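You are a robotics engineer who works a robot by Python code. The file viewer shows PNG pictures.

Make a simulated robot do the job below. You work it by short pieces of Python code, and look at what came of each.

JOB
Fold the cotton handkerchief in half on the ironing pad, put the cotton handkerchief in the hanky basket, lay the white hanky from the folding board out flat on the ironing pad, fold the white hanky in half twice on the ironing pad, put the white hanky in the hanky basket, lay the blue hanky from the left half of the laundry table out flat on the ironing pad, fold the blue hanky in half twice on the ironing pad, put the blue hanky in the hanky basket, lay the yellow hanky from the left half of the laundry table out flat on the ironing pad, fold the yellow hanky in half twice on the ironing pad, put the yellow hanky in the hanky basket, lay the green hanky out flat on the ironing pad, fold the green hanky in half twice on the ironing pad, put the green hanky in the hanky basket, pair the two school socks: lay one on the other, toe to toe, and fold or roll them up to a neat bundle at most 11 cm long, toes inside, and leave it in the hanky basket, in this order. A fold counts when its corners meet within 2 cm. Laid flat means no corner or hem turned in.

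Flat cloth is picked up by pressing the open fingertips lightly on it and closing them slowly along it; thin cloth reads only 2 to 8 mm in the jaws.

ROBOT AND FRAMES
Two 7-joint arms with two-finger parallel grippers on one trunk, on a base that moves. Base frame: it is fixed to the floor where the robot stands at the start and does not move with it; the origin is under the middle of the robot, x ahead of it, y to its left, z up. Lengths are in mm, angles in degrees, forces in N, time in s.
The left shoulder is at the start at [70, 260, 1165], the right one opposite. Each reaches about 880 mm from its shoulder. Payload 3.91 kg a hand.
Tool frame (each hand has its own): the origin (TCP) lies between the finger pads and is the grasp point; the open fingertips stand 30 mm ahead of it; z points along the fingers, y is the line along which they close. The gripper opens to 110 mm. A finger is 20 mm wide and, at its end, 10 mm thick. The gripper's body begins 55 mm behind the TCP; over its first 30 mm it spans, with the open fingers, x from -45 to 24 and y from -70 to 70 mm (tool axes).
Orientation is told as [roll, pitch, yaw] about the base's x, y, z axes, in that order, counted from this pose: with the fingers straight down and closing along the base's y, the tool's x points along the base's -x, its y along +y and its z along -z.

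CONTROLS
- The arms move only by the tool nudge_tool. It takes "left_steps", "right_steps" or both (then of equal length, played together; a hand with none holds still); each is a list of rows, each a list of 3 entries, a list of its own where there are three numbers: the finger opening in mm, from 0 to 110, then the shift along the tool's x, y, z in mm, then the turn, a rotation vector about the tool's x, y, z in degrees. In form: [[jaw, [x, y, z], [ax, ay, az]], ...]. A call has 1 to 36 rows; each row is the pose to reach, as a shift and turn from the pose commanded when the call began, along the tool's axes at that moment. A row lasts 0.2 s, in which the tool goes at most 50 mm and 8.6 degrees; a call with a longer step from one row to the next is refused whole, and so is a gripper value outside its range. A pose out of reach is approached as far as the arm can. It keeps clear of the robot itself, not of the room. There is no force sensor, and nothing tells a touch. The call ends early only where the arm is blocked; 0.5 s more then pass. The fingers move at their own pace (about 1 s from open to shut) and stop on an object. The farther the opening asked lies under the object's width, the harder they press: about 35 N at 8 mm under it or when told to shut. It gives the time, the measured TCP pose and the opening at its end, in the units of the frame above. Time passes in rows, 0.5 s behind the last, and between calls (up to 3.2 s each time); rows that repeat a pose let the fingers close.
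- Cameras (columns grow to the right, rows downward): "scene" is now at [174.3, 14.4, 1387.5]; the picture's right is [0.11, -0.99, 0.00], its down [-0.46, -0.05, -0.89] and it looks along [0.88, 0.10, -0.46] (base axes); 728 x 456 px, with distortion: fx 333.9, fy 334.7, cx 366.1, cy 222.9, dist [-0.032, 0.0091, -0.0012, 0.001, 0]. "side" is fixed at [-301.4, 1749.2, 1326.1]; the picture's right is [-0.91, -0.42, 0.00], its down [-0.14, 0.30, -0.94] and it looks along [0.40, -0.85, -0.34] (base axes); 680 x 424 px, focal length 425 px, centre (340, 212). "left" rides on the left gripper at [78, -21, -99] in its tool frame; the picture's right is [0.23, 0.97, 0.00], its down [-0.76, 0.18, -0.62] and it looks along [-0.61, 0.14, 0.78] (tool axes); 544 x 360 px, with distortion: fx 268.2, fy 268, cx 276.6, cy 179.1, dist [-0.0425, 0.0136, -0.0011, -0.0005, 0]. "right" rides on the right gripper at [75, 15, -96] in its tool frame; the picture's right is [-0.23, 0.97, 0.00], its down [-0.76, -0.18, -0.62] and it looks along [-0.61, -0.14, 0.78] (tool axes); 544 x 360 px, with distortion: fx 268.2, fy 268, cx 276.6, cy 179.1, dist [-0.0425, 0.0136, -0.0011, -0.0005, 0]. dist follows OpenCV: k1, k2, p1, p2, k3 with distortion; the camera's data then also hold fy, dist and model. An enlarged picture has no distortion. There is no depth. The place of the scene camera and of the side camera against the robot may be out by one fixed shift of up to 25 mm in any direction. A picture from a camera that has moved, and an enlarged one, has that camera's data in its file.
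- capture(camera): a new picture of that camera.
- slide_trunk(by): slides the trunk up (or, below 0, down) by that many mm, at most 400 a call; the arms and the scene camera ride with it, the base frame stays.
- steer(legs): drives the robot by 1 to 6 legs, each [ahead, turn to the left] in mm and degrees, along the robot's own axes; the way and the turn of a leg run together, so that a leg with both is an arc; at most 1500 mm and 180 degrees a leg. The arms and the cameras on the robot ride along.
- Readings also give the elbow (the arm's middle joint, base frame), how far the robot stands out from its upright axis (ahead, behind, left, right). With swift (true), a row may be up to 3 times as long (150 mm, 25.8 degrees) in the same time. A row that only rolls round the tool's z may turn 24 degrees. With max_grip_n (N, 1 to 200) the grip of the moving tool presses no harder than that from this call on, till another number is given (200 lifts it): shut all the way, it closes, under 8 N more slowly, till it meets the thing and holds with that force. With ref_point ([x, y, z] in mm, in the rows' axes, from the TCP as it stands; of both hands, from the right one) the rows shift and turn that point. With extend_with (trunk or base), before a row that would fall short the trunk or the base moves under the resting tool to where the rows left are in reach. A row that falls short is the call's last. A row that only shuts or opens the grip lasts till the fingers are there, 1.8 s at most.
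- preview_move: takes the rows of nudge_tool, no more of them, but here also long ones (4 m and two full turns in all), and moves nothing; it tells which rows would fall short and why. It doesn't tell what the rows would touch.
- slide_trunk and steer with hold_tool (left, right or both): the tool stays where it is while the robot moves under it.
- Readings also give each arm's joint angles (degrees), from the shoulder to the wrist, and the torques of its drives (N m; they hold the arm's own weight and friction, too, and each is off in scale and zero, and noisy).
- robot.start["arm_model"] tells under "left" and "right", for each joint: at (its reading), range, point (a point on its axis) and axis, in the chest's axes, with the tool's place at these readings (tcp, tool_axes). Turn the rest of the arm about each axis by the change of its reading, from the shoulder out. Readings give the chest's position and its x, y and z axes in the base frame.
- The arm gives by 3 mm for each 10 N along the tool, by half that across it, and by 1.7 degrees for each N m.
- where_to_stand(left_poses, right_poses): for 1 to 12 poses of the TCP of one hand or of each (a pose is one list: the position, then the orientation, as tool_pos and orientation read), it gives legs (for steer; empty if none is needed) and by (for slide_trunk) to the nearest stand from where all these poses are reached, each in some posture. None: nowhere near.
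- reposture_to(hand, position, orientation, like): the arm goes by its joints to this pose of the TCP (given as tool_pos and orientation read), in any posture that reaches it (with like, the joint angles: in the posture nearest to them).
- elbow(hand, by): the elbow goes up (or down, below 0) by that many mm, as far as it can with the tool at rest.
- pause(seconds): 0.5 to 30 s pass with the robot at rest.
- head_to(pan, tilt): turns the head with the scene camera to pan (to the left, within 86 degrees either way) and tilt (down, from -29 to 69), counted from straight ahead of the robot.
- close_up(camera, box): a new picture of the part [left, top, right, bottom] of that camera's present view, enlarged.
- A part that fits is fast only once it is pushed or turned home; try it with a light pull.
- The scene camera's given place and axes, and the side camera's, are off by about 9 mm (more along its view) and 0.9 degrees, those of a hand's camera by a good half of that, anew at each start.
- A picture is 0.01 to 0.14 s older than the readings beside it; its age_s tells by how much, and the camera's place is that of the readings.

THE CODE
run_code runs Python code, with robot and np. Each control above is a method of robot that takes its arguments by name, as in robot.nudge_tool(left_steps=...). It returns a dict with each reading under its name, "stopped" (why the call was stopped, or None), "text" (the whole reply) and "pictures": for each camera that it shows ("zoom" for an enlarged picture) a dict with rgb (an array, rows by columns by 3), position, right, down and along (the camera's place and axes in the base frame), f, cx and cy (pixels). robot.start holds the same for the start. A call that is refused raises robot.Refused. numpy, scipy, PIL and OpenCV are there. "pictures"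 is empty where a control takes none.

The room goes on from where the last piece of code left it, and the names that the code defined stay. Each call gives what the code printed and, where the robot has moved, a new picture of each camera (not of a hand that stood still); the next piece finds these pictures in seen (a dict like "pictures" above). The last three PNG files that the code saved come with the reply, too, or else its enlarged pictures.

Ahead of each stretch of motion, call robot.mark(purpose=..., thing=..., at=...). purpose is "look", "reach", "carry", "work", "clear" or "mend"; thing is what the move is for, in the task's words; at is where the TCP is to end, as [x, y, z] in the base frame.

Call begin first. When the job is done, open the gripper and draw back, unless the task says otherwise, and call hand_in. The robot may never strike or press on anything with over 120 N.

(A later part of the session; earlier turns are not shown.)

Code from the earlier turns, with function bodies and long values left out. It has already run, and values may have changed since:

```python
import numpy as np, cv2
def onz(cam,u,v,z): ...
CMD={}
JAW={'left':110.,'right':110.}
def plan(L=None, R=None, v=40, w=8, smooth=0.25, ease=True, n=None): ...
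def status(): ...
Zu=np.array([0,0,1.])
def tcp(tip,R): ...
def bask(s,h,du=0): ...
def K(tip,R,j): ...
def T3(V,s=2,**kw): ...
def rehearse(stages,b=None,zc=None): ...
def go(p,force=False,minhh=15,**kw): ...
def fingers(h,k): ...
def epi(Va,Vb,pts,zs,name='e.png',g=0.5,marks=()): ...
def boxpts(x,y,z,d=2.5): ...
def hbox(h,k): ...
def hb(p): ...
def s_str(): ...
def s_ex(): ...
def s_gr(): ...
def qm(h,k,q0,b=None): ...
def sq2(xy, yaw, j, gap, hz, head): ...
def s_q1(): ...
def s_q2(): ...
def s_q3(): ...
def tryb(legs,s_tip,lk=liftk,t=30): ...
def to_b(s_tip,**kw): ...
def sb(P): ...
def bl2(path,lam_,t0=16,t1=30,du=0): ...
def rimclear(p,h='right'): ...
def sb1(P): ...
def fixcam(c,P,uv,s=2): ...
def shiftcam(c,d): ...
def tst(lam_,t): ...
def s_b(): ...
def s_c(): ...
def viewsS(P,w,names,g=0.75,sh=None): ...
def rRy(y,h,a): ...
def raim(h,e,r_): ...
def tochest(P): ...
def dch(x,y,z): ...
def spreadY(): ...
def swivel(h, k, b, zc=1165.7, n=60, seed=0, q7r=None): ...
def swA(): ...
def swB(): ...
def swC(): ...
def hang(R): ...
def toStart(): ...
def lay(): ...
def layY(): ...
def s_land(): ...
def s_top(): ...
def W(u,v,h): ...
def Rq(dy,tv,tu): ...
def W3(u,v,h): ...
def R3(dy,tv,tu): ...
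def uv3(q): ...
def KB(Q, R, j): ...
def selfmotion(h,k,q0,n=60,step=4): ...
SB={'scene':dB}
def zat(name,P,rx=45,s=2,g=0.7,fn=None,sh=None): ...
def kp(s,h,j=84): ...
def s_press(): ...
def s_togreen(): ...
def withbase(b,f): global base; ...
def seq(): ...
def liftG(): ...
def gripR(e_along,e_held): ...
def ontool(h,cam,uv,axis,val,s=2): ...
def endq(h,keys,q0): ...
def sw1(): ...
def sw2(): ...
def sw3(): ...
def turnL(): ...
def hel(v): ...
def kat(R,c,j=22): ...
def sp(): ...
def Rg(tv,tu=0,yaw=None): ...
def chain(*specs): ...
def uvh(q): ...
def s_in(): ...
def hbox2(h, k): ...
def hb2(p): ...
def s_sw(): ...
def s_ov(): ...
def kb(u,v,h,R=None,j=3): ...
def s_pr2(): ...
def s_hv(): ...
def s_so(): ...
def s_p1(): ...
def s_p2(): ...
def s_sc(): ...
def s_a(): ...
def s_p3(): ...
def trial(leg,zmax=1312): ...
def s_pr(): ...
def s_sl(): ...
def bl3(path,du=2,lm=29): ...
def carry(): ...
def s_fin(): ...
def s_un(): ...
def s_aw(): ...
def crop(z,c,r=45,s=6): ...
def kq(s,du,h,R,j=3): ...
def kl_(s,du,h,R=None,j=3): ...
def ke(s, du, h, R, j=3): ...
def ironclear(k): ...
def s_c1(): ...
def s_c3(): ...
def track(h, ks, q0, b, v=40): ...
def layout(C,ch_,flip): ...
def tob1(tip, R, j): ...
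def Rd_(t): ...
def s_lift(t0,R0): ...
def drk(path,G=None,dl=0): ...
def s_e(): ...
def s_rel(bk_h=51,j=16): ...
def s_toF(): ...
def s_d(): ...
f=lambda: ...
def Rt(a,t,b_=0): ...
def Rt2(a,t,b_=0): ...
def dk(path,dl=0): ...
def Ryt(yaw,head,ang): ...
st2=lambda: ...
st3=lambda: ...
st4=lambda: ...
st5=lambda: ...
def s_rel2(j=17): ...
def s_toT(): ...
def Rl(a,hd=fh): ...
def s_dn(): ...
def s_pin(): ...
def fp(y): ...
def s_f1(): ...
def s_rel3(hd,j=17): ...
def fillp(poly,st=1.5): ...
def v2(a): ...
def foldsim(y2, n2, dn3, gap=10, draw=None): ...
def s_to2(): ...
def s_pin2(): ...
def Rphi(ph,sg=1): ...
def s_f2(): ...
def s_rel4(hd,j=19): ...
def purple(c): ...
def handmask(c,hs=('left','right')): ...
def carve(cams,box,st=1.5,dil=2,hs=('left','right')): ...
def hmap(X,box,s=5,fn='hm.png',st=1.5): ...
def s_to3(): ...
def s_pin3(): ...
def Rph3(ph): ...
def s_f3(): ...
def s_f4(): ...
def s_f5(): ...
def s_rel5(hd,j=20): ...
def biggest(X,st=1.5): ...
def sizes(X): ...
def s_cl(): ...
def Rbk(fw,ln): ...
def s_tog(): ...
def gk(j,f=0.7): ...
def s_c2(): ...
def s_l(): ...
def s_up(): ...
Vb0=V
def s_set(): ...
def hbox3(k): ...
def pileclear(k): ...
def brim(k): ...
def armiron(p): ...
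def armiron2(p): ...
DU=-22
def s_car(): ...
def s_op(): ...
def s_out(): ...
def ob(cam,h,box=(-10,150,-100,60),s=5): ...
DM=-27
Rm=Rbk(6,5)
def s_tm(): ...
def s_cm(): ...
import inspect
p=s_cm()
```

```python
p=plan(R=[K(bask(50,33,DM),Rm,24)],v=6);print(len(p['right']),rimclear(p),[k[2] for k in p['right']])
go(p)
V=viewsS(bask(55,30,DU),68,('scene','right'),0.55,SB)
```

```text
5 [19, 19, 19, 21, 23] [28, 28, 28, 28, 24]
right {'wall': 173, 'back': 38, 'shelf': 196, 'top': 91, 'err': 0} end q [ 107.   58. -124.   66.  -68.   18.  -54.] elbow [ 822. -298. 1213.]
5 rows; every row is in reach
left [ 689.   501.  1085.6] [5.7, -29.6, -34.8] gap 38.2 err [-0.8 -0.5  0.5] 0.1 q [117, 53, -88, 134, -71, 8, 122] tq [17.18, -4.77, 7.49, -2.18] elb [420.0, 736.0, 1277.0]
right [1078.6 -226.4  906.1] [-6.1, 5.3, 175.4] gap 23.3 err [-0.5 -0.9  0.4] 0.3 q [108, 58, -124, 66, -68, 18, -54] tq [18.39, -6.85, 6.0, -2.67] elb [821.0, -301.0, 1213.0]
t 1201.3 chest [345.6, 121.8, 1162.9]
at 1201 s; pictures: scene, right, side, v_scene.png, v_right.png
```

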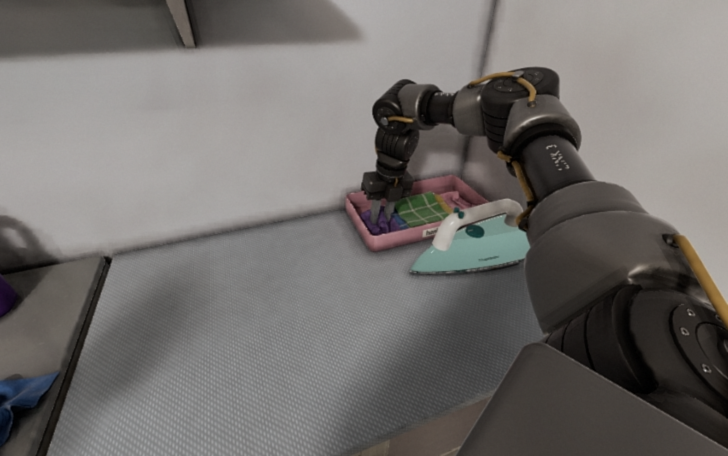

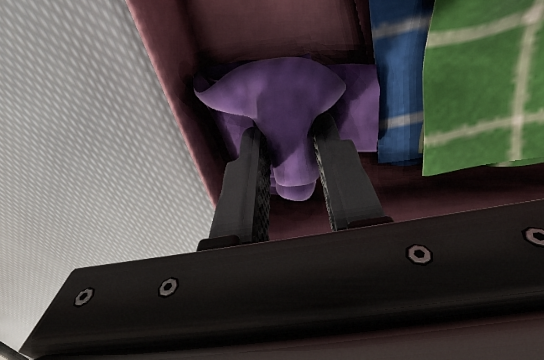

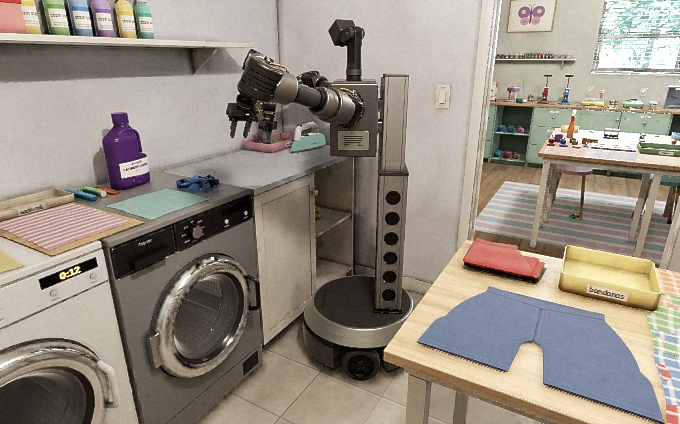

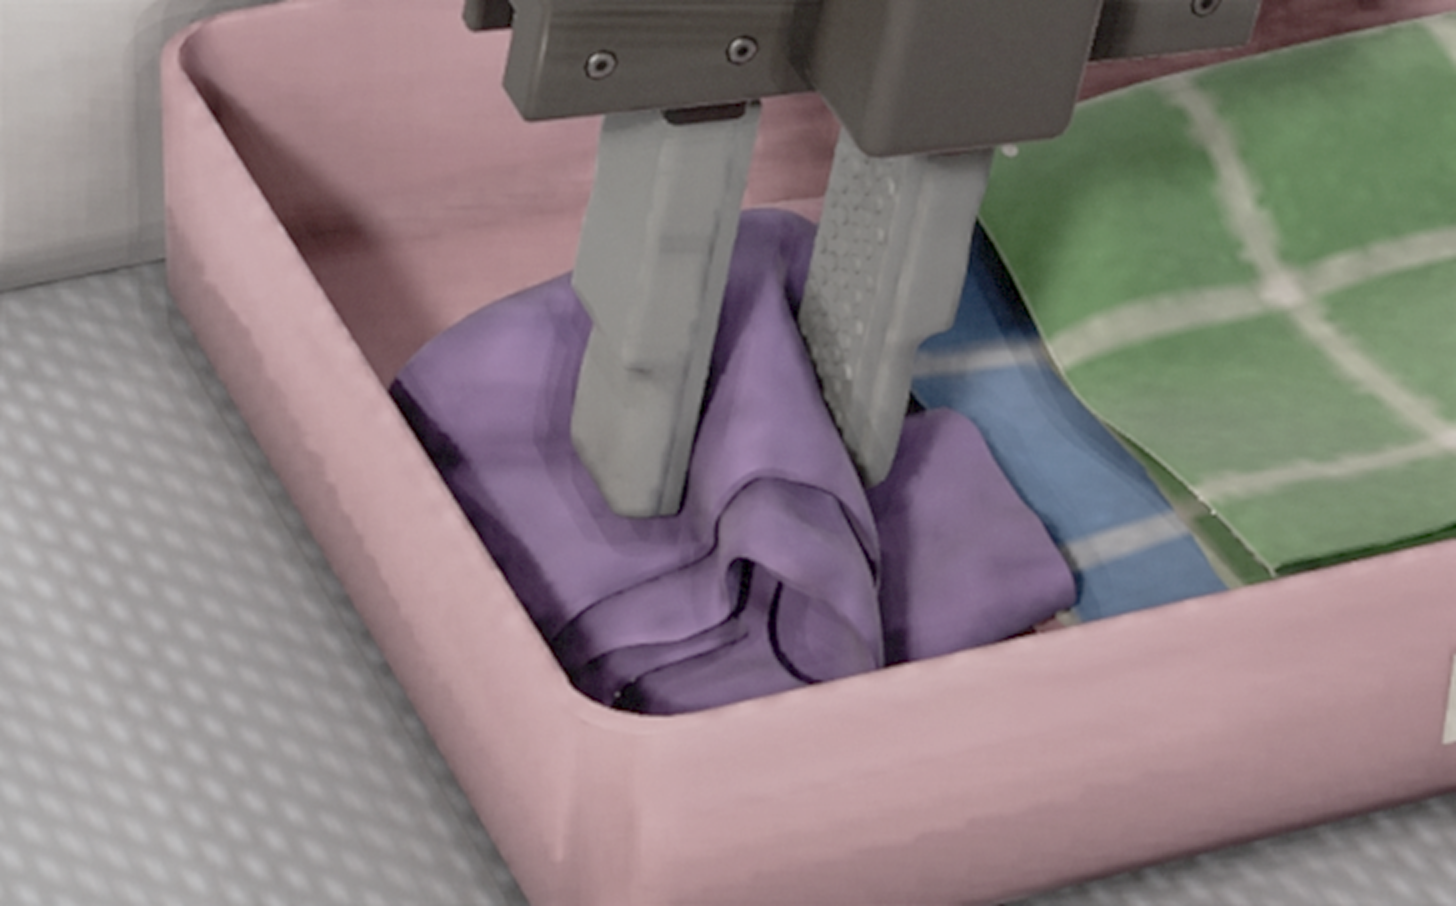

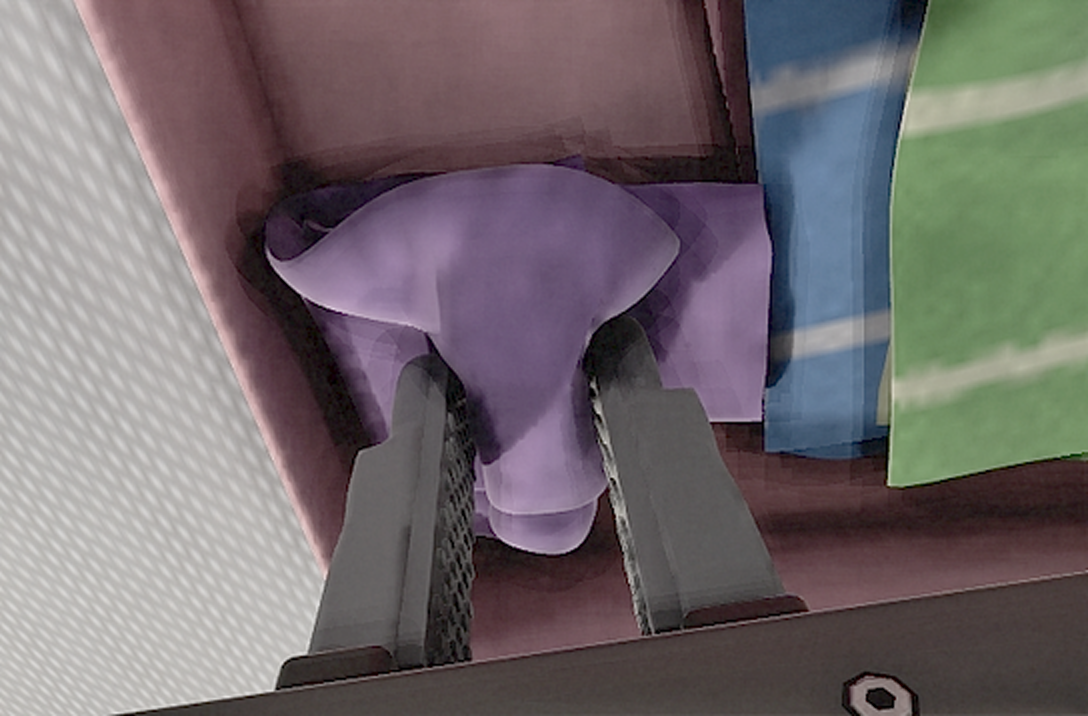

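```python
for fw in (25,32,38):
    Rw=Rbk(fw,5)
    ks=[K(bask(62,33,DM),Rw,24),K(bask(62,20,DM),Rw,24),K(bask(42,20,DM),Rw,24),K(bask(36,30,DM),Rw,44)]
    print(fw,[pileclear(k) for k in ks],rimclear({'right':ks}))
```

```text
25 [26.0, 13.0, 40.6, 47.2] [33, 23, 22, 7]
32 [21.3, 8.3, 28.0, 36.9] [24, 20, 20, 9]
38 [17.2, 4.2, 17.0, 27.7] [21, 20, 20, 11]
at 1201 s; pictures: none, as the robot has not moved
```

```python
Rw=Rbk(32,5)
p=plan(R=[K(bask(63,30,DM-1),Rw,24)],v=6,w=5);print(len(p['right']),rimclear(p),armiron2(p)[0])
go(p)
V=viewsS(bask(55,30,DU),68,('scene','right'),0.55,SB)
```

```text
7 [26, 30, 35, 34, 28, 23, 22] (128, 6, np.int64(7), [961.0, -346.0, 1103.0], [919.0, -309.0, 988.0])
right {'wall': 132, 'back': 37, 'shelf': 205, 'top': 60, 'err': 0} end q [ 100.   65. -120.   55.  -57.   44.  -66.] elbow [ 798. -337. 1180.]
7 rows; every row is in reach
left [ 689.1  500.9 1085.6] [5.7, -29.6, -34.8] gap 38.2 err [-0.7 -0.6  0.5] 0.1 q [117, 53, -88, 134, -71, 8, 122] tq [16.74, -4.67, 7.78, -2.6] elb [420.0, 736.0, 1277.0]
right [1075.5 -251.2  898.4] [-31.9, 5.2, 175.3] gap 23.3 err [-0.9 -0.   0.1] 0.2 q [100, 66, -119, 55, -57, 43, -66] tq [16.06, -4.26, 5.82, -2.87] elb [796.0, -339.0, 1179.0]
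t 1203.0 chest [345.6, 121.7, 1162.9]
at 1203 s; pictures: scene, right, side, v_scene.png, v_right.png
```

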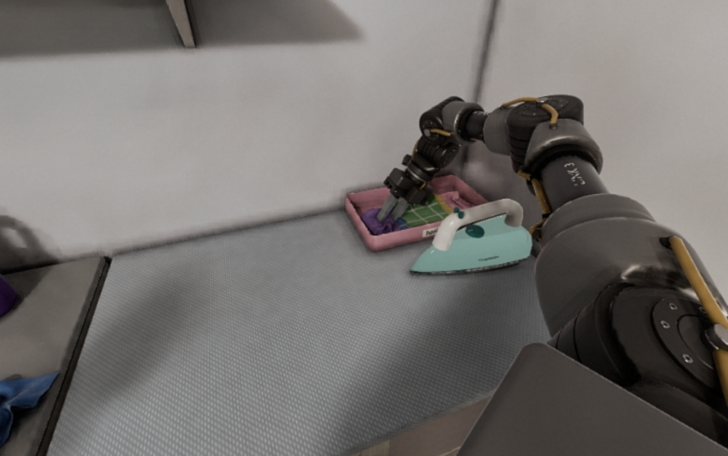

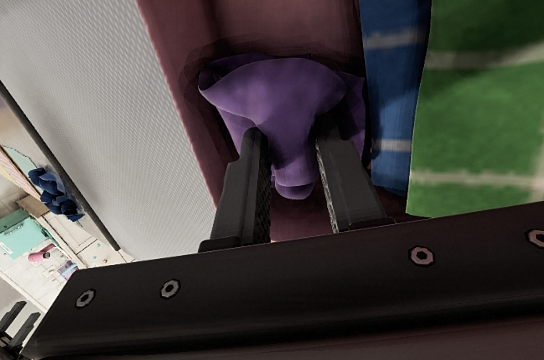

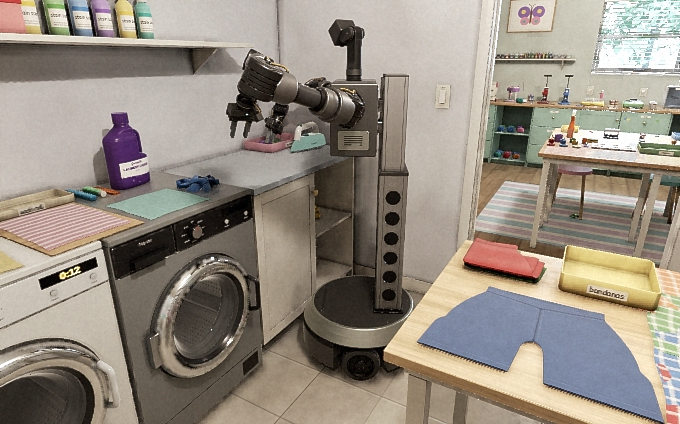

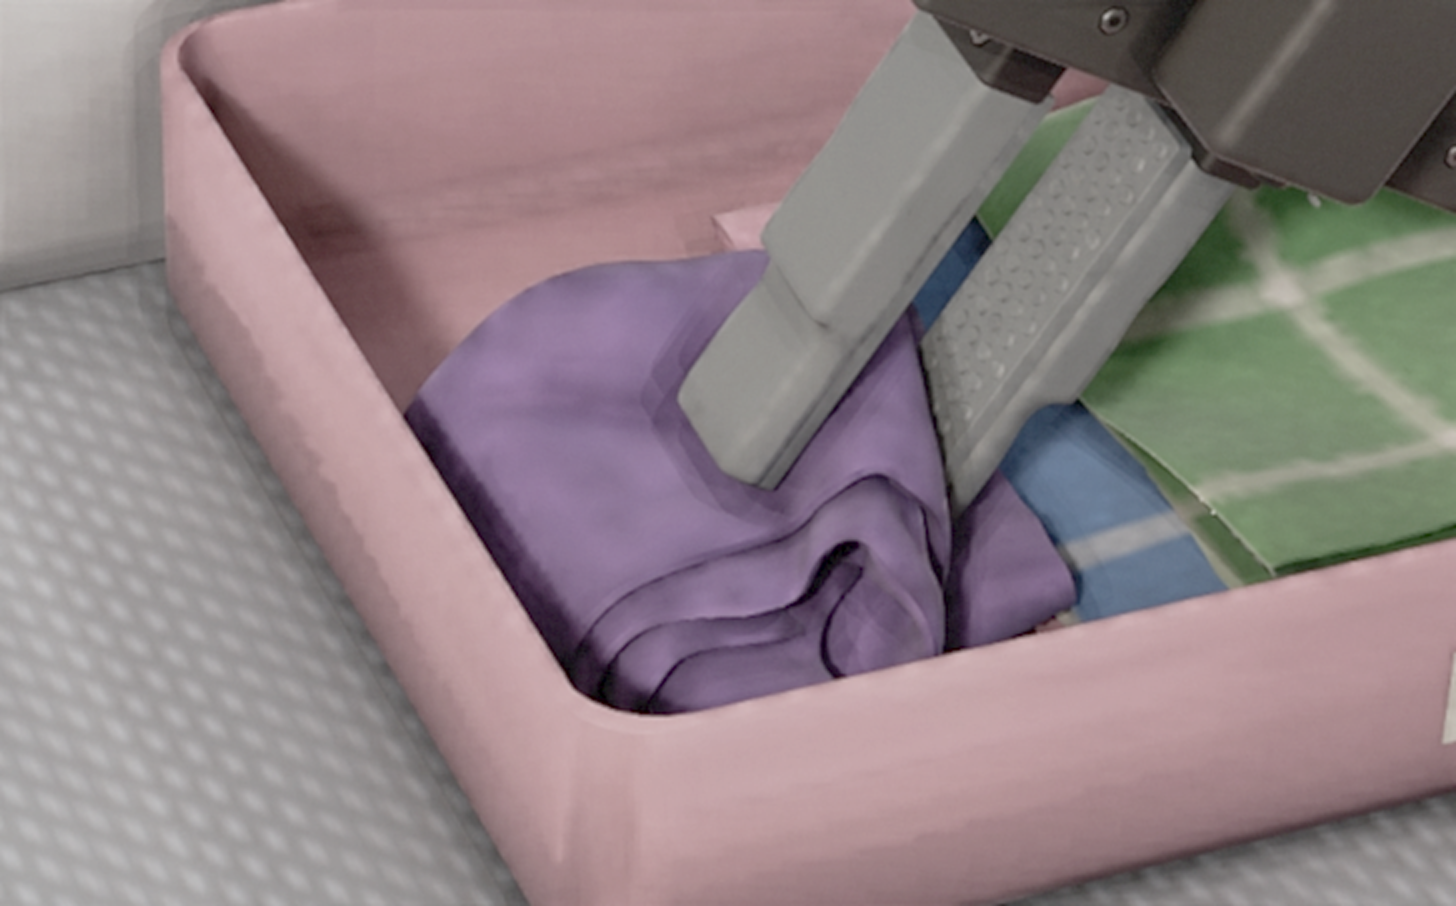

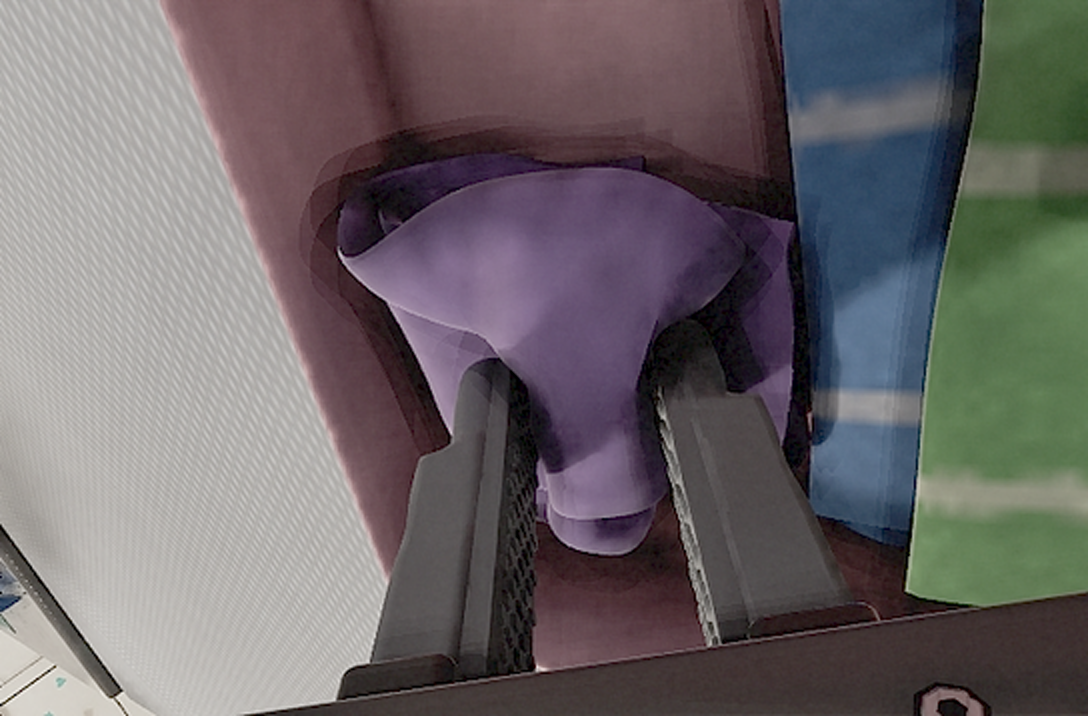

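```python
p=plan(R=[K(bask(63,18,DM-1),Rw,24),K(bask(44,18,DM-1),Rw,24)],v=5,w=5,smooth=0.15);print(len(p['right']),rimclear(p),[pileclear(k) for k in p['right']],armiron2(p)[0])
go(p)
V=viewsS(bask(55,30,DU),68,('scene','right'),0.55,SB)
```

```text
8 [21, 20, 19, 19, 19, 19, 19, 19] [15.6, 11.1, 6.8, 8.4, 15.6, 22.8, 25.1, 25.5] (116, 6, np.int64(7), [962.0, -334.0, 1093.0], [919.0, -309.0, 988.0])
right {'wall': 132, 'back': 37, 'shelf': 294, 'top': 48, 'err': 0} end q [  97.   65. -117.   57.  -55.   41.  -63.] elbow [ 799. -336. 1172.]
8 rows; every row is in reach
left [ 689.   500.9 1085.6] [5.7, -29.6, -34.8] gap 38.2 err [-0.8 -0.6  0.5] 0.1 q [117, 53, -88, 134, -71, 8, 122] tq [16.37, -4.22, 7.27, -2.46] elb [420.0, 736.0, 1277.0]
right [1076.7 -232.8  887. ] [-31.9, 5.3, 175.2] gap 23.4 err [-1.3 -0.6  0.7] 0.3 q [98, 66, -117, 58, -55, 40, -63] tq [16.09, -3.33, 6.36, -1.95] elb [797.0, -338.0, 1173.0]
t 1205.0 chest [345.5, 121.7, 1162.9]
at 1205 s; pictures: scene, right, side, v_scene.png, v_right.png
```

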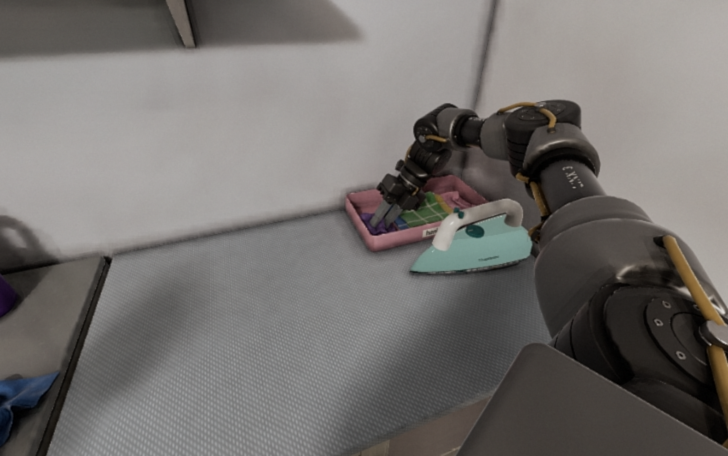

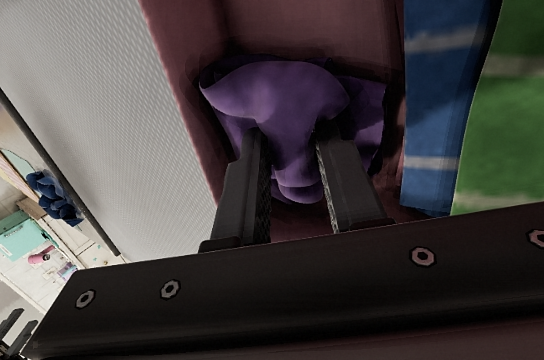

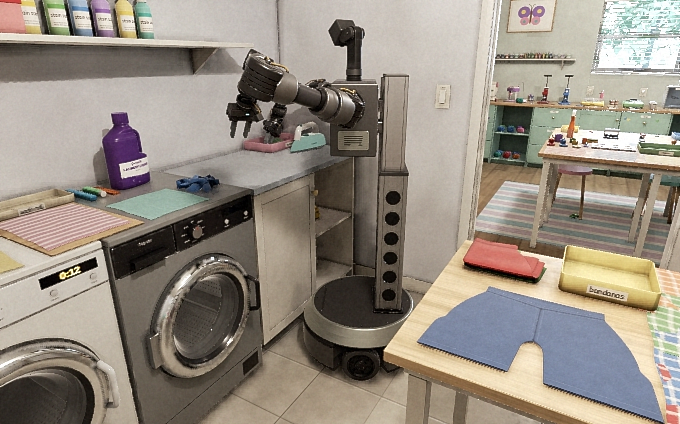

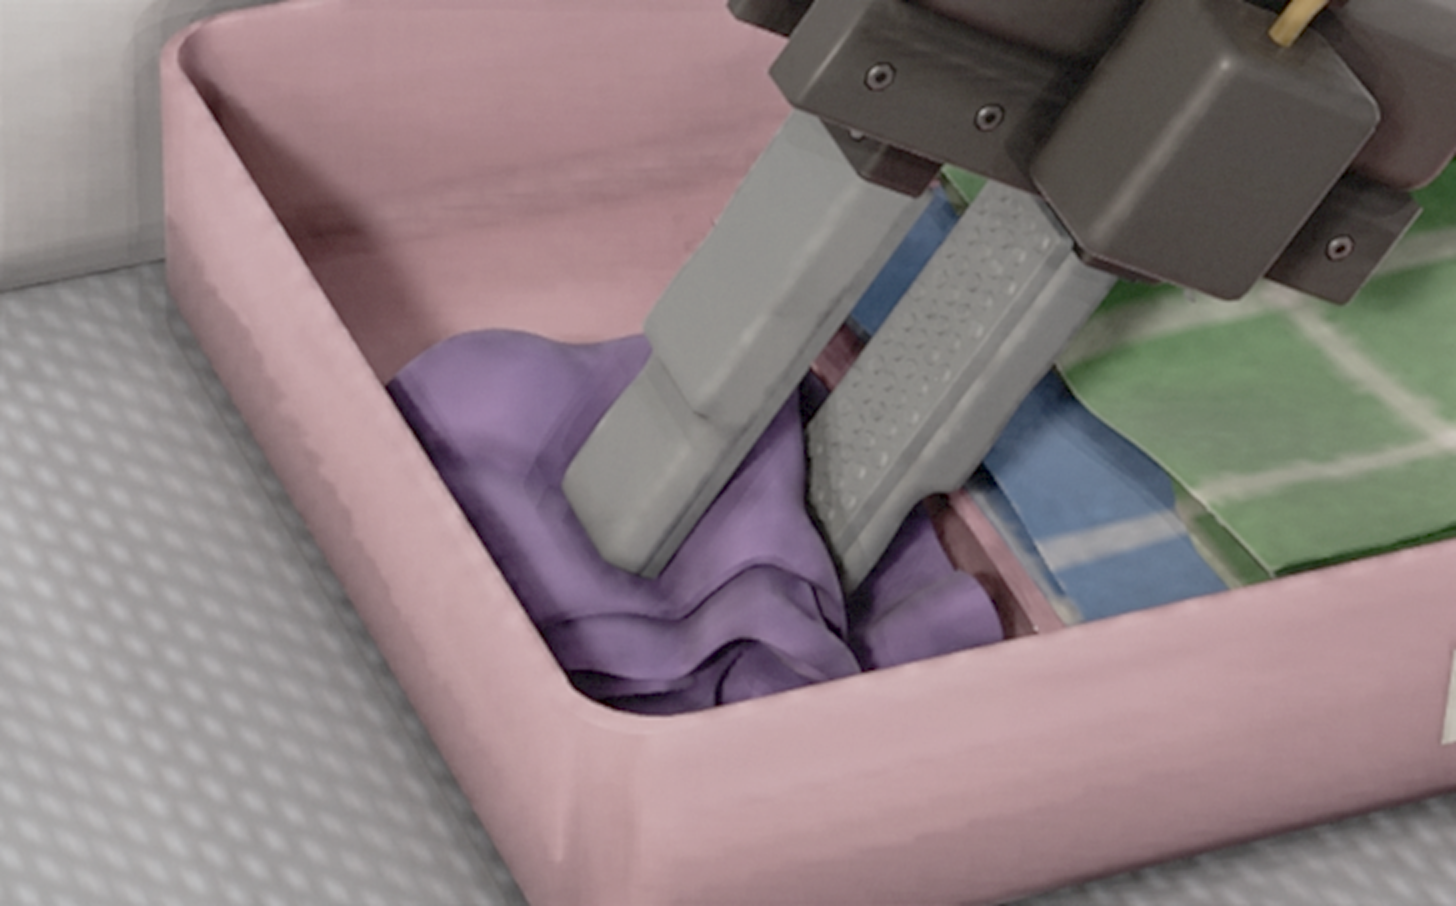

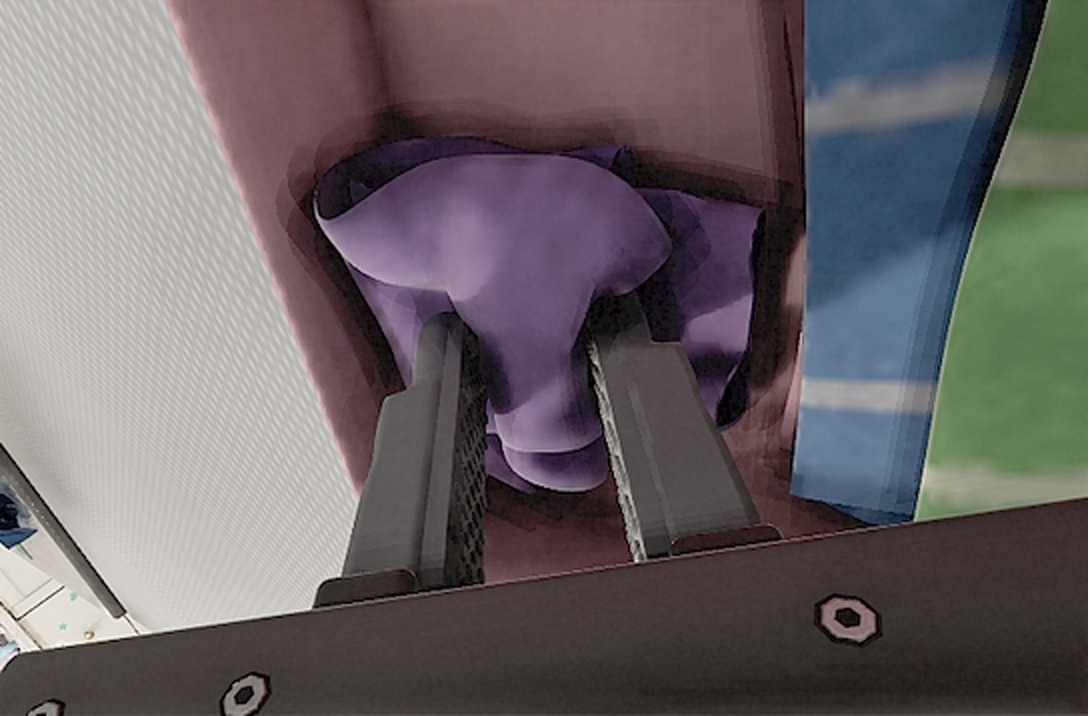

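```python
T0=bask(44,18,DM-1)
yy=Rw[:,1];sg=1 if (sb1(T0+yy*10)[0]<44) else -1   # toward the rear finger
op=[K(T0+sg*yy*(j-24)/2,Rw,j) for j in (29,34,38,42,42)]
T1=T0+sg*yy*9;print(sb1(T1))
sv=dict(CMD),dict(JAW);CMD['right']=op[-1][:2];JAW['right']=42
up=plan(R=[K(T1-Rw[:,2]*22+Zu*4,Rw,42),K(bask(62,85,DM-4),Rbk(18,8),42)],v=12,w=5)
CMD.update(sv[0]);JAW.update(sv[1])
p={'right':op+up['right']}
print(len(p['right']),rimclear(p),[pileclear(k) for k in p['right']],armiron2(p)[0])
robot.mark(purpose='clear',thing='sock bundle',at=[float(x) for x in p['right'][-1][0]])
go(p)
V=viewsS(bask(50,25,DU-5),68,('scene','right'),0.55,SB)
```

```text
[ 36.4 -28.4  22.8]
12 [19, 17, 13, 10, 10, 13, 19, 27, 35, 44, 51, 54] [27.4, 29.2, 30.7, 30.9, 30.9, 32.0, 33.9, 38.8, 49.1, 62.5, 65.3, 67.0] (117, 0, np.int64(7), [962.0, -332.0, 1094.0], [919.0, -309.0, 988.0])
right {'wall': 125, 'back': 37, 'shelf': 212, 'top': 49, 'err': 0} end q [ 113.   66. -120.   67.  -70.   24.  -61.] elbow [ 788. -342. 1219.]
12 rows; every row is in reach
left [ 689.   500.9 1085.6] [5.7, -29.6, -34.8] gap 38.2 err [-0.8 -0.6  0.5] 0.1 q [117, 53, -88, 134, -71, 8, 122] tq [17.25, -3.82, 7.3, -2.44] elb [420.0, 736.0, 1277.0]
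right [1071.9 -243.5  957.2] [-18.1, 7.9, 175.4] gap 41.8 err [-0.4 -0.3  0.9] 0.2 q [113, 66, -119, 66, -70, 24, -62] tq [16.44, -9.0, 6.26, -2.52] elb [788.0, -342.0, 1218.0]
t 1208.1 chest [345.5, 121.7, 1162.9]
at 1208 s; pictures: scene, right, side, v_scene.png, v_right.png
```

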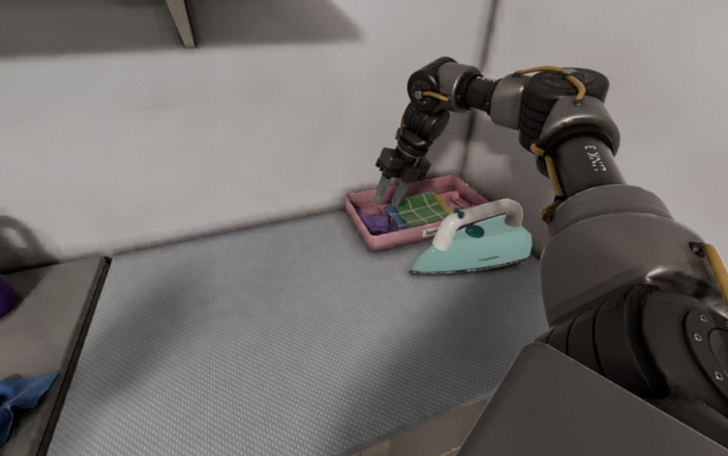

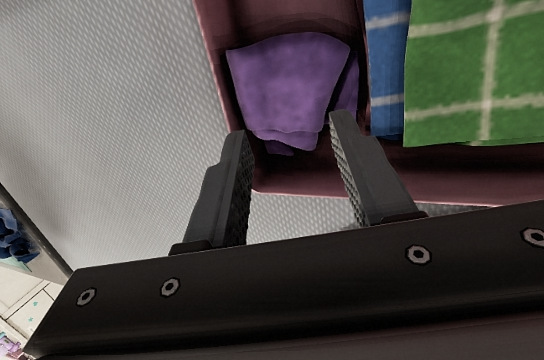

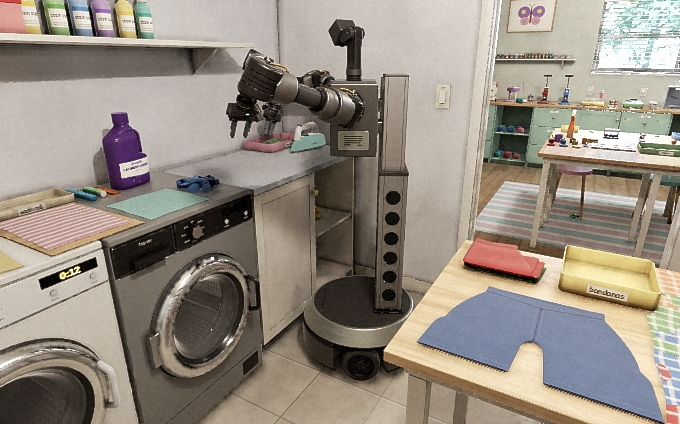

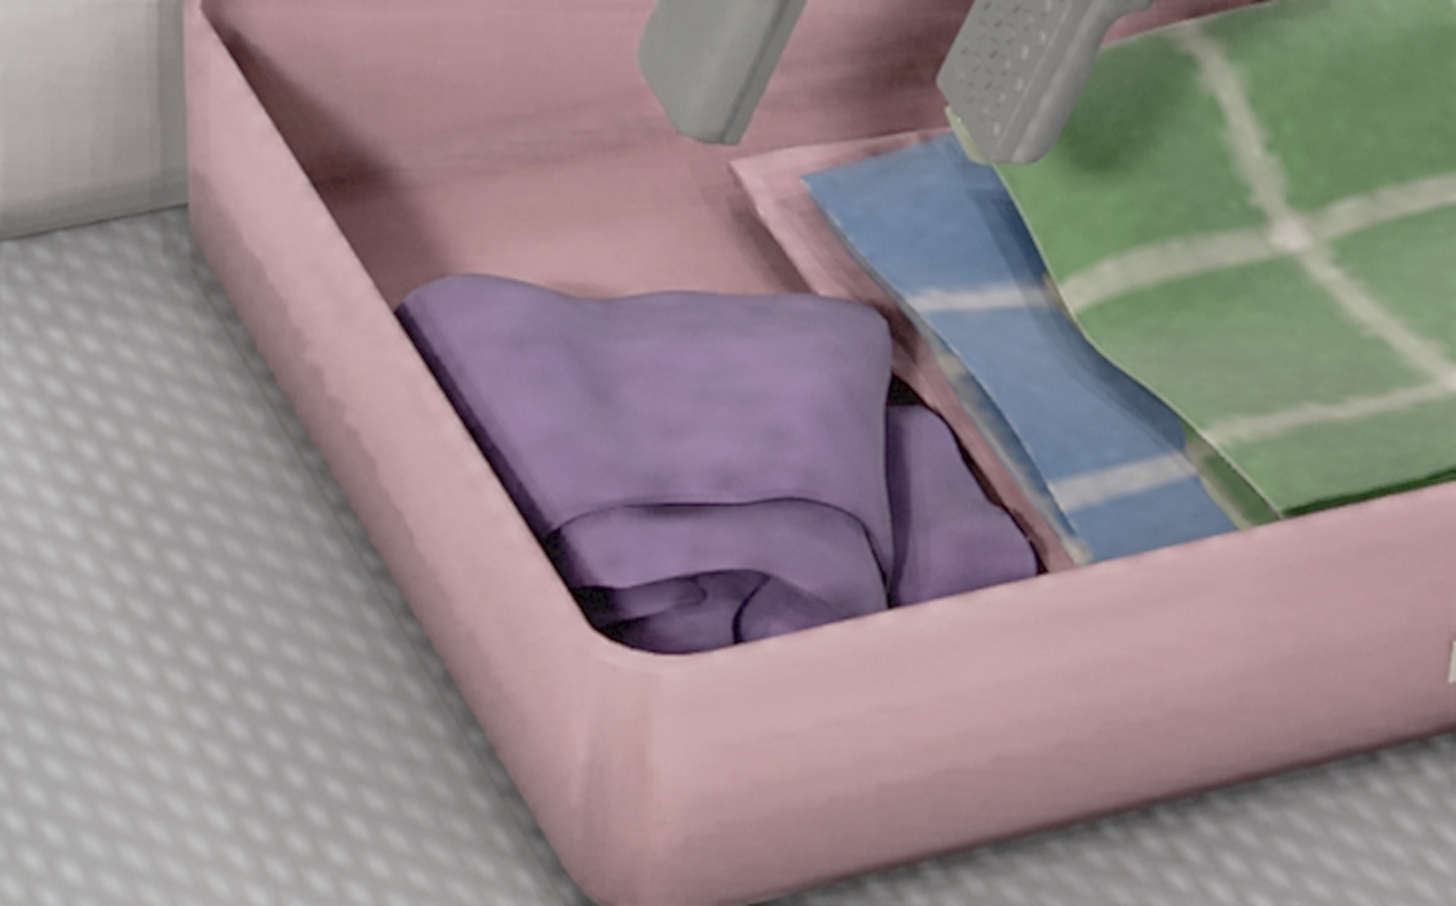

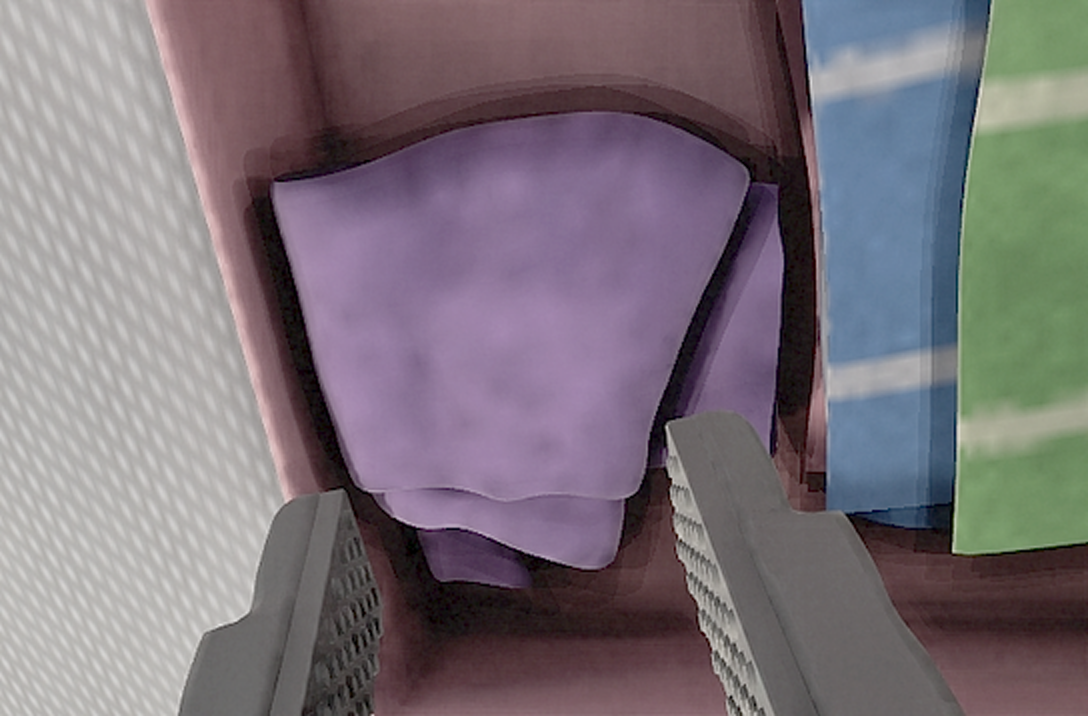

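```python
V1=V
pts={'rearfar':((398,312),(273,186)),'frontfar':((889,335),(749,176)),'cuffnear':((1038,568),(771,468)),'cufffar':((918,405),(778,185)),
'rearnear1':((549,537),(357,487)),'frontnear1':((860,520),(638,492)),'rearnear2':((570,580),(385,512)),'blue_near':((1090,562),(828,511)),'green_near':((1280,518),(953,553))}
Q={}
for k,(a,b) in pts.items():
    r=T3(V,scene=a,right=b);P=r[0] if isinstance(r,tuple) else r
    Q[k]=sb1(P);print(k,Q[k],r[1:] if isinstance(r,tuple) else '')
def oh(u,v,h): return sb1(onz(V['right'],u/2,v/2,843+h))
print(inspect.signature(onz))
```

```text
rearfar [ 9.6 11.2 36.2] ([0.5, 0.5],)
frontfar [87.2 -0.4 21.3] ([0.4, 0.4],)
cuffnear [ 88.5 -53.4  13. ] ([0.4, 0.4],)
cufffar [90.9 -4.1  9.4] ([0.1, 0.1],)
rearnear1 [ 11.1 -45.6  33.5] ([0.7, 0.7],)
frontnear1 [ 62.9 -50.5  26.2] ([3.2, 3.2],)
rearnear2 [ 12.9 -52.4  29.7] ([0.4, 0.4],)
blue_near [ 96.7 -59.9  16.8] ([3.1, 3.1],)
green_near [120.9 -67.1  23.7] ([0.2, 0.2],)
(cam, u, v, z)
at 1208 s; pictures: none, as the robot has not moved
```

```python
ex={'spike':oh(530,587,18),'spike2':oh(437,578,15),'frontnear2':oh(612,564,24),'farmid':oh(610,112,24),'rearfar_low':np.array([6,11,22.]),'rearnear_low':np.array([7,-55,15.])}
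print(ex)
A={k:v for k,v in Q.items() if k not in('blue_near','green_near')};A.update(ex)
import itertools
L=sorted([(round(float(np.linalg.norm(A[a]-A[b])),1),round(float(np.linalg.norm((A[a]-A[b])[:2])),1),a,b) for a,b in itertools.combinations(A,2)],reverse=True)
for l in L[:8]: print(l)
```

```text
{'spike': array([ 37.8, -76.5,  18. ]), 'spike2': array([ 14.7, -75.6,  15. ]), 'frontnear2': array([ 58.4, -68.2,  24. ]), 'farmid': array([66.7, 12.2, 24. ]), 'rearfar_low': array([ 6., 11., 22.]), 'rearnear_low': array([  7., -55.,  15.])}
(105.0, 104.7, 'cuffnear', 'rearfar_low')
(104.6, 104.5, 'frontfar', 'spike2')
(104.6, 104.5, 'cufffar', 'spike2')
(104.6, 102.0, 'rearfar', 'cuffnear')
(102.4, 102.0, 'spike2', 'farmid')
(98.3, 98.1, 'cufffar', 'rearnear_low')
(97.2, 97.0, 'frontfar', 'rearnear_low')
(95.0, 95.0, 'frontnear2', 'rearfar_low')
at 1208 s; pictures: none, as the robot has not moved
```

```python
print(type(Vb0),list(Vb0.keys()) if isinstance(Vb0,dict) else '')
Vp=viewsS(bask(180,25,0),190,('scene','right'),0.55,SB)
```

```text
<class 'dict'> ['scene', 'side']
at 1208 s; pictures: v_scene.png, v_right.png
```

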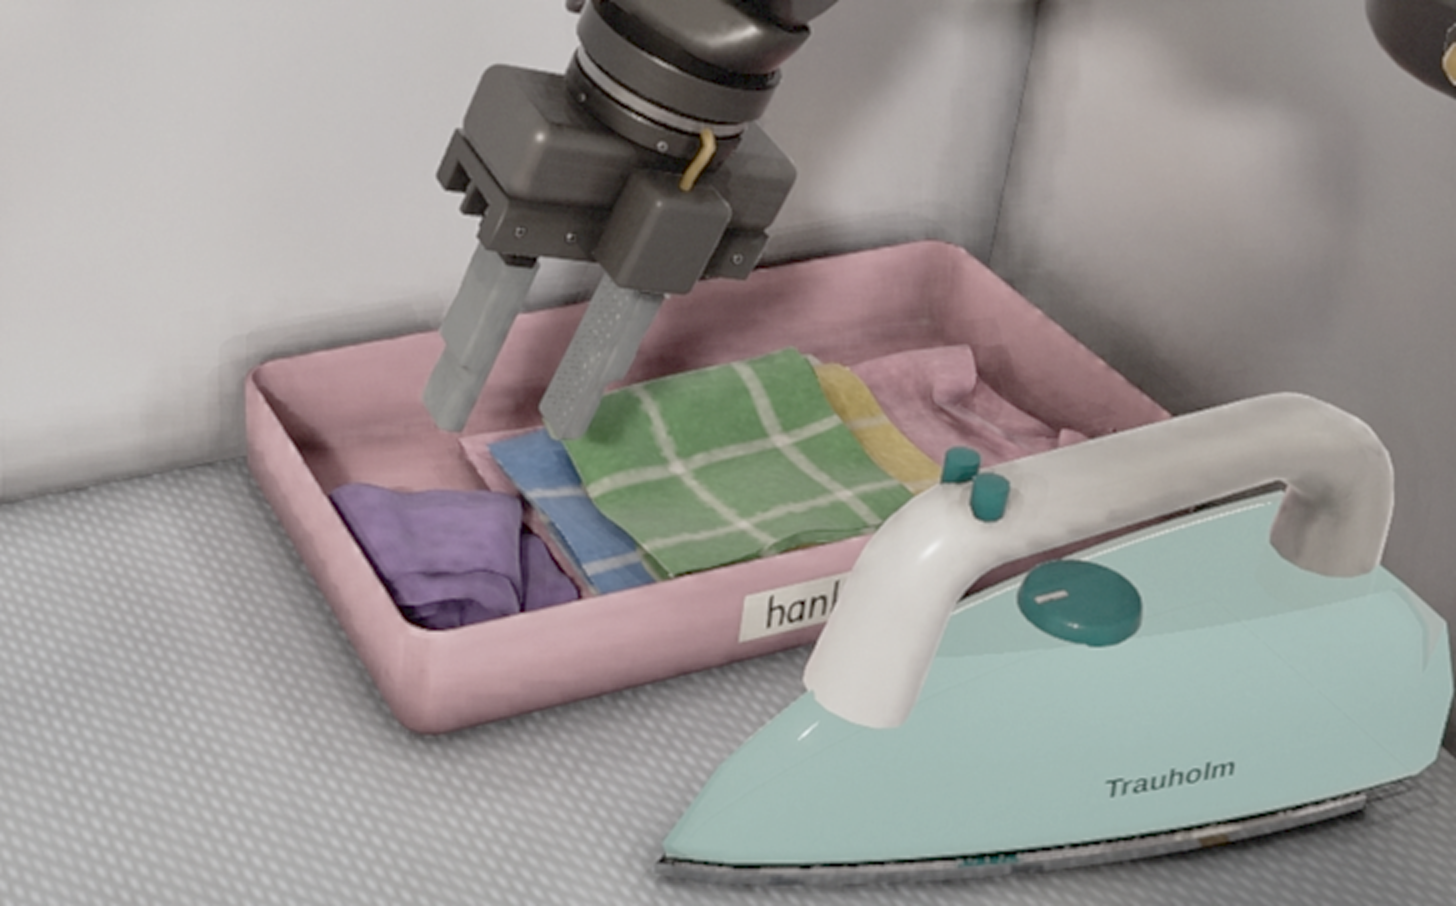

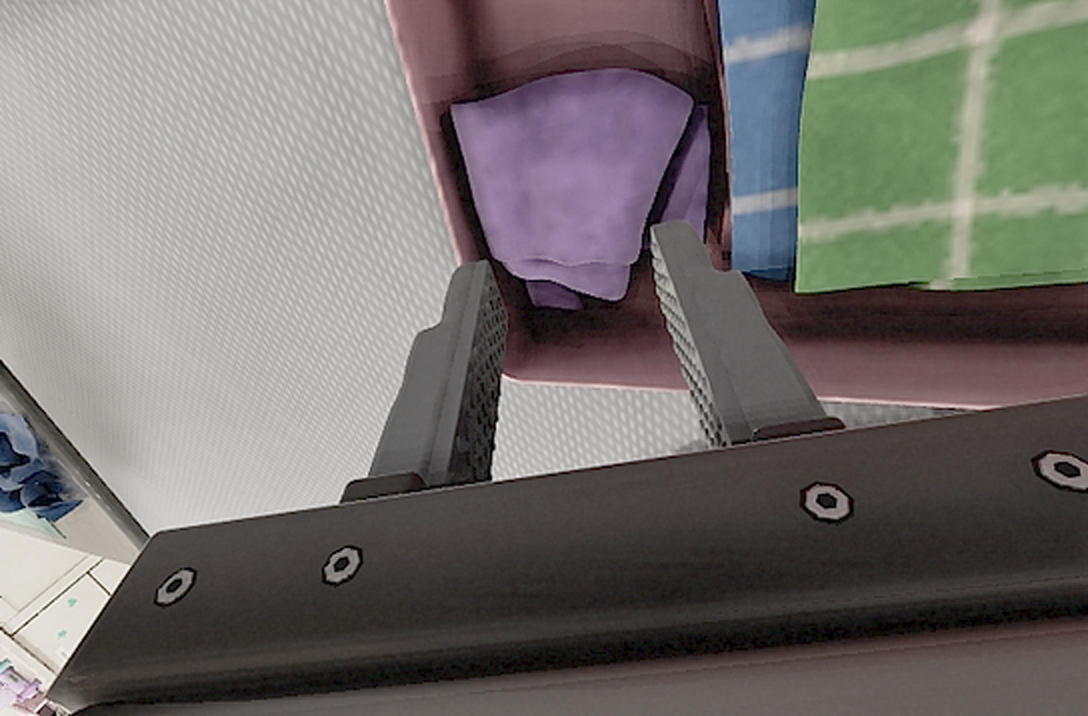

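```python
def s_out(T,R): return plan(R=[K(bask(45,135,DM-25),Rbk(12,12),55),K(np.array(T,float),R,70)],v=35,w=6)
for T,R in (([960,-60,1020],Rbk(0,18)),([980,-20,1020],Rbk(0,15)),([930,0,1020],Rbk(-5,20))):
    rehearse([('out',lambda:s_out(T,R))]);print(armiron2(s_out(T,R))[0])
```

```text
out 9 rows, hh 488
right {'wall': 110, 'back': 58, 'shelf': 85, 'top': 153, 'err': 0} end q [ 129.   52. -116.  119.  -84.    5.   -1.] elbow [ 803. -278. 1312.]
   right margin [41, 75, 29, 25, 0, 95, 114] err 0.3
(158, 0, np.int64(17), [1048.0, -263.0, 1066.0], [919.0, -309.0, 988.0])
out 10 rows, hh 468
right {'wall': 112, 'back': 58, 'shelf': 63, 'top': 153, 'err': 0} end q [ 124.   45. -113.  109.  -84.    8.   -3.] elbow [ 825. -236. 1313.]
   right margin [46, 68, 29, 35, 0, 95, 114] err 0.0
(158, 0, np.int64(17), [1048.0, -263.0, 1066.0], [919.0, -309.0, 988.0])
out 11 rows, hh 410
right {'wall': 111, 'back': 58, 'shelf': 85, 'top': 154, 'err': 0} end q [ 128.   38. -116.  124.  -84.    6.   17.] elbow [ 823. -196. 1347.]
   right margin [42, 61, 29, 20, 0, 95, 114] err 0.2
(159, 0, np.int64(17), [1048.0, -263.0, 1067.0], [919.0, -309.0, 988.0])
at 1208 s; pictures: none, as the robot has not moved
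```

```python
def s_out(T,R): return plan(R=[K(bask(40,115,DM-25),Rbk(18,14),55),K(np.array(T,float),R,70)],v=35,w=6)
for T,R in (([960,-60,980],Rbk(18,22)),([950,-40,970],Rbk(20,25)),([960,-60,990],Rbk(12,30))):
    rehearse([('out',lambda:s_out(T,R))]);print(armiron2(s_out(T,R))[0],rimclear(s_out(T,R)))
```

```text
out 8 rows, hh 520
right {'wall': 81, 'back': 63, 'shelf': 152, 'top': 147, 'err': 0} end q [ 119.   70. -109.  125.  -70.   -5.  -12.] elbow [ 766. -362. 1232.]
   right margin [51, 72, 30, 19, 14, 96, 115] err 0.3
(152, 1, np.int64(17), [1019.0, -240.0, 1078.0], [919.0, -309.0, 988.0]) [59, 59, 57, 60, 69, 86, 105, 111]
out 9 rows, hh 500
right {'wall': 78, 'back': 63, 'shelf': 164, 'top': 146, 'err': 0} end q [ 117.   69. -110.  130.  -66.  -12.   -9.] elbow [ 771. -359. 1228.]
   right margin [52, 72, 30, 14, 14, 96, 114] err 0.2
(151, 1, np.int64(17), [1020.0, -241.0, 1076.0], [919.0, -309.0, 988.0]) [59, 59, 55, 54, 60, 73, 94, 115, 121]
out 8 rows, hh 500
right {'wall': 81, 'back': 64, 'shelf': 152, 'top': 147, 'err': 0} end q [ 121.   65. -110.  132.  -76.  -15.   -2.] elbow [ 781. -341. 1251.]
   right margin [49, 72, 30, 12, 8, 96, 115] err 0.4
(152, 1, np.int64(17), [1017.0, -238.0, 1078.0], [919.0, -309.0, 988.0]) [59, 60, 60, 66, 77, 96, 116, 123]
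at 1208 s; pictures: none, as the robot has not moved
```

```python
p=s_out([960,-60,980],Rbk(18,22))
robot.mark(purpose='clear',thing='hanky basket',at=[float(x) for x in p['right'][-1][0]])
go(p)
Vf=viewsS(bask(170,25,0),175,('scene','side'),0.55,SB)
```

```text
right {'wall': 81, 'back': 63, 'shelf': 152, 'top': 147, 'err': 0} end q [ 119.   70. -109.  125.  -70.   -5.  -12.] elbow [ 766. -362. 1232.]
8 rows; every row is in reach
left [ 689.   500.9 1085.7] [5.7, -29.6, -34.8] gap 38.2 err [-0.8 -0.6  0.6] 0.1 q [117, 53, -88, 134, -71, 8, 122] tq [16.42, -3.38, 7.51, -2.71] elb [420.0, 736.0, 1277.0]
right [ 947.8  -68.7 1006.8] [-17.8, 21.9, 175.1] gap 69.8 err [-0.8 -0.3  0.3] 0.3 q [122, 69, -113, 125, -69, -5, -11] tq [12.72, -8.28, 6.99, -2.4] elb [765.0, -361.0, 1238.0]
t 1210.3 chest [345.5, 121.8, 1162.3]
at 1210 s; pictures: scene, right, side, v_scene.png, v_side.png
```

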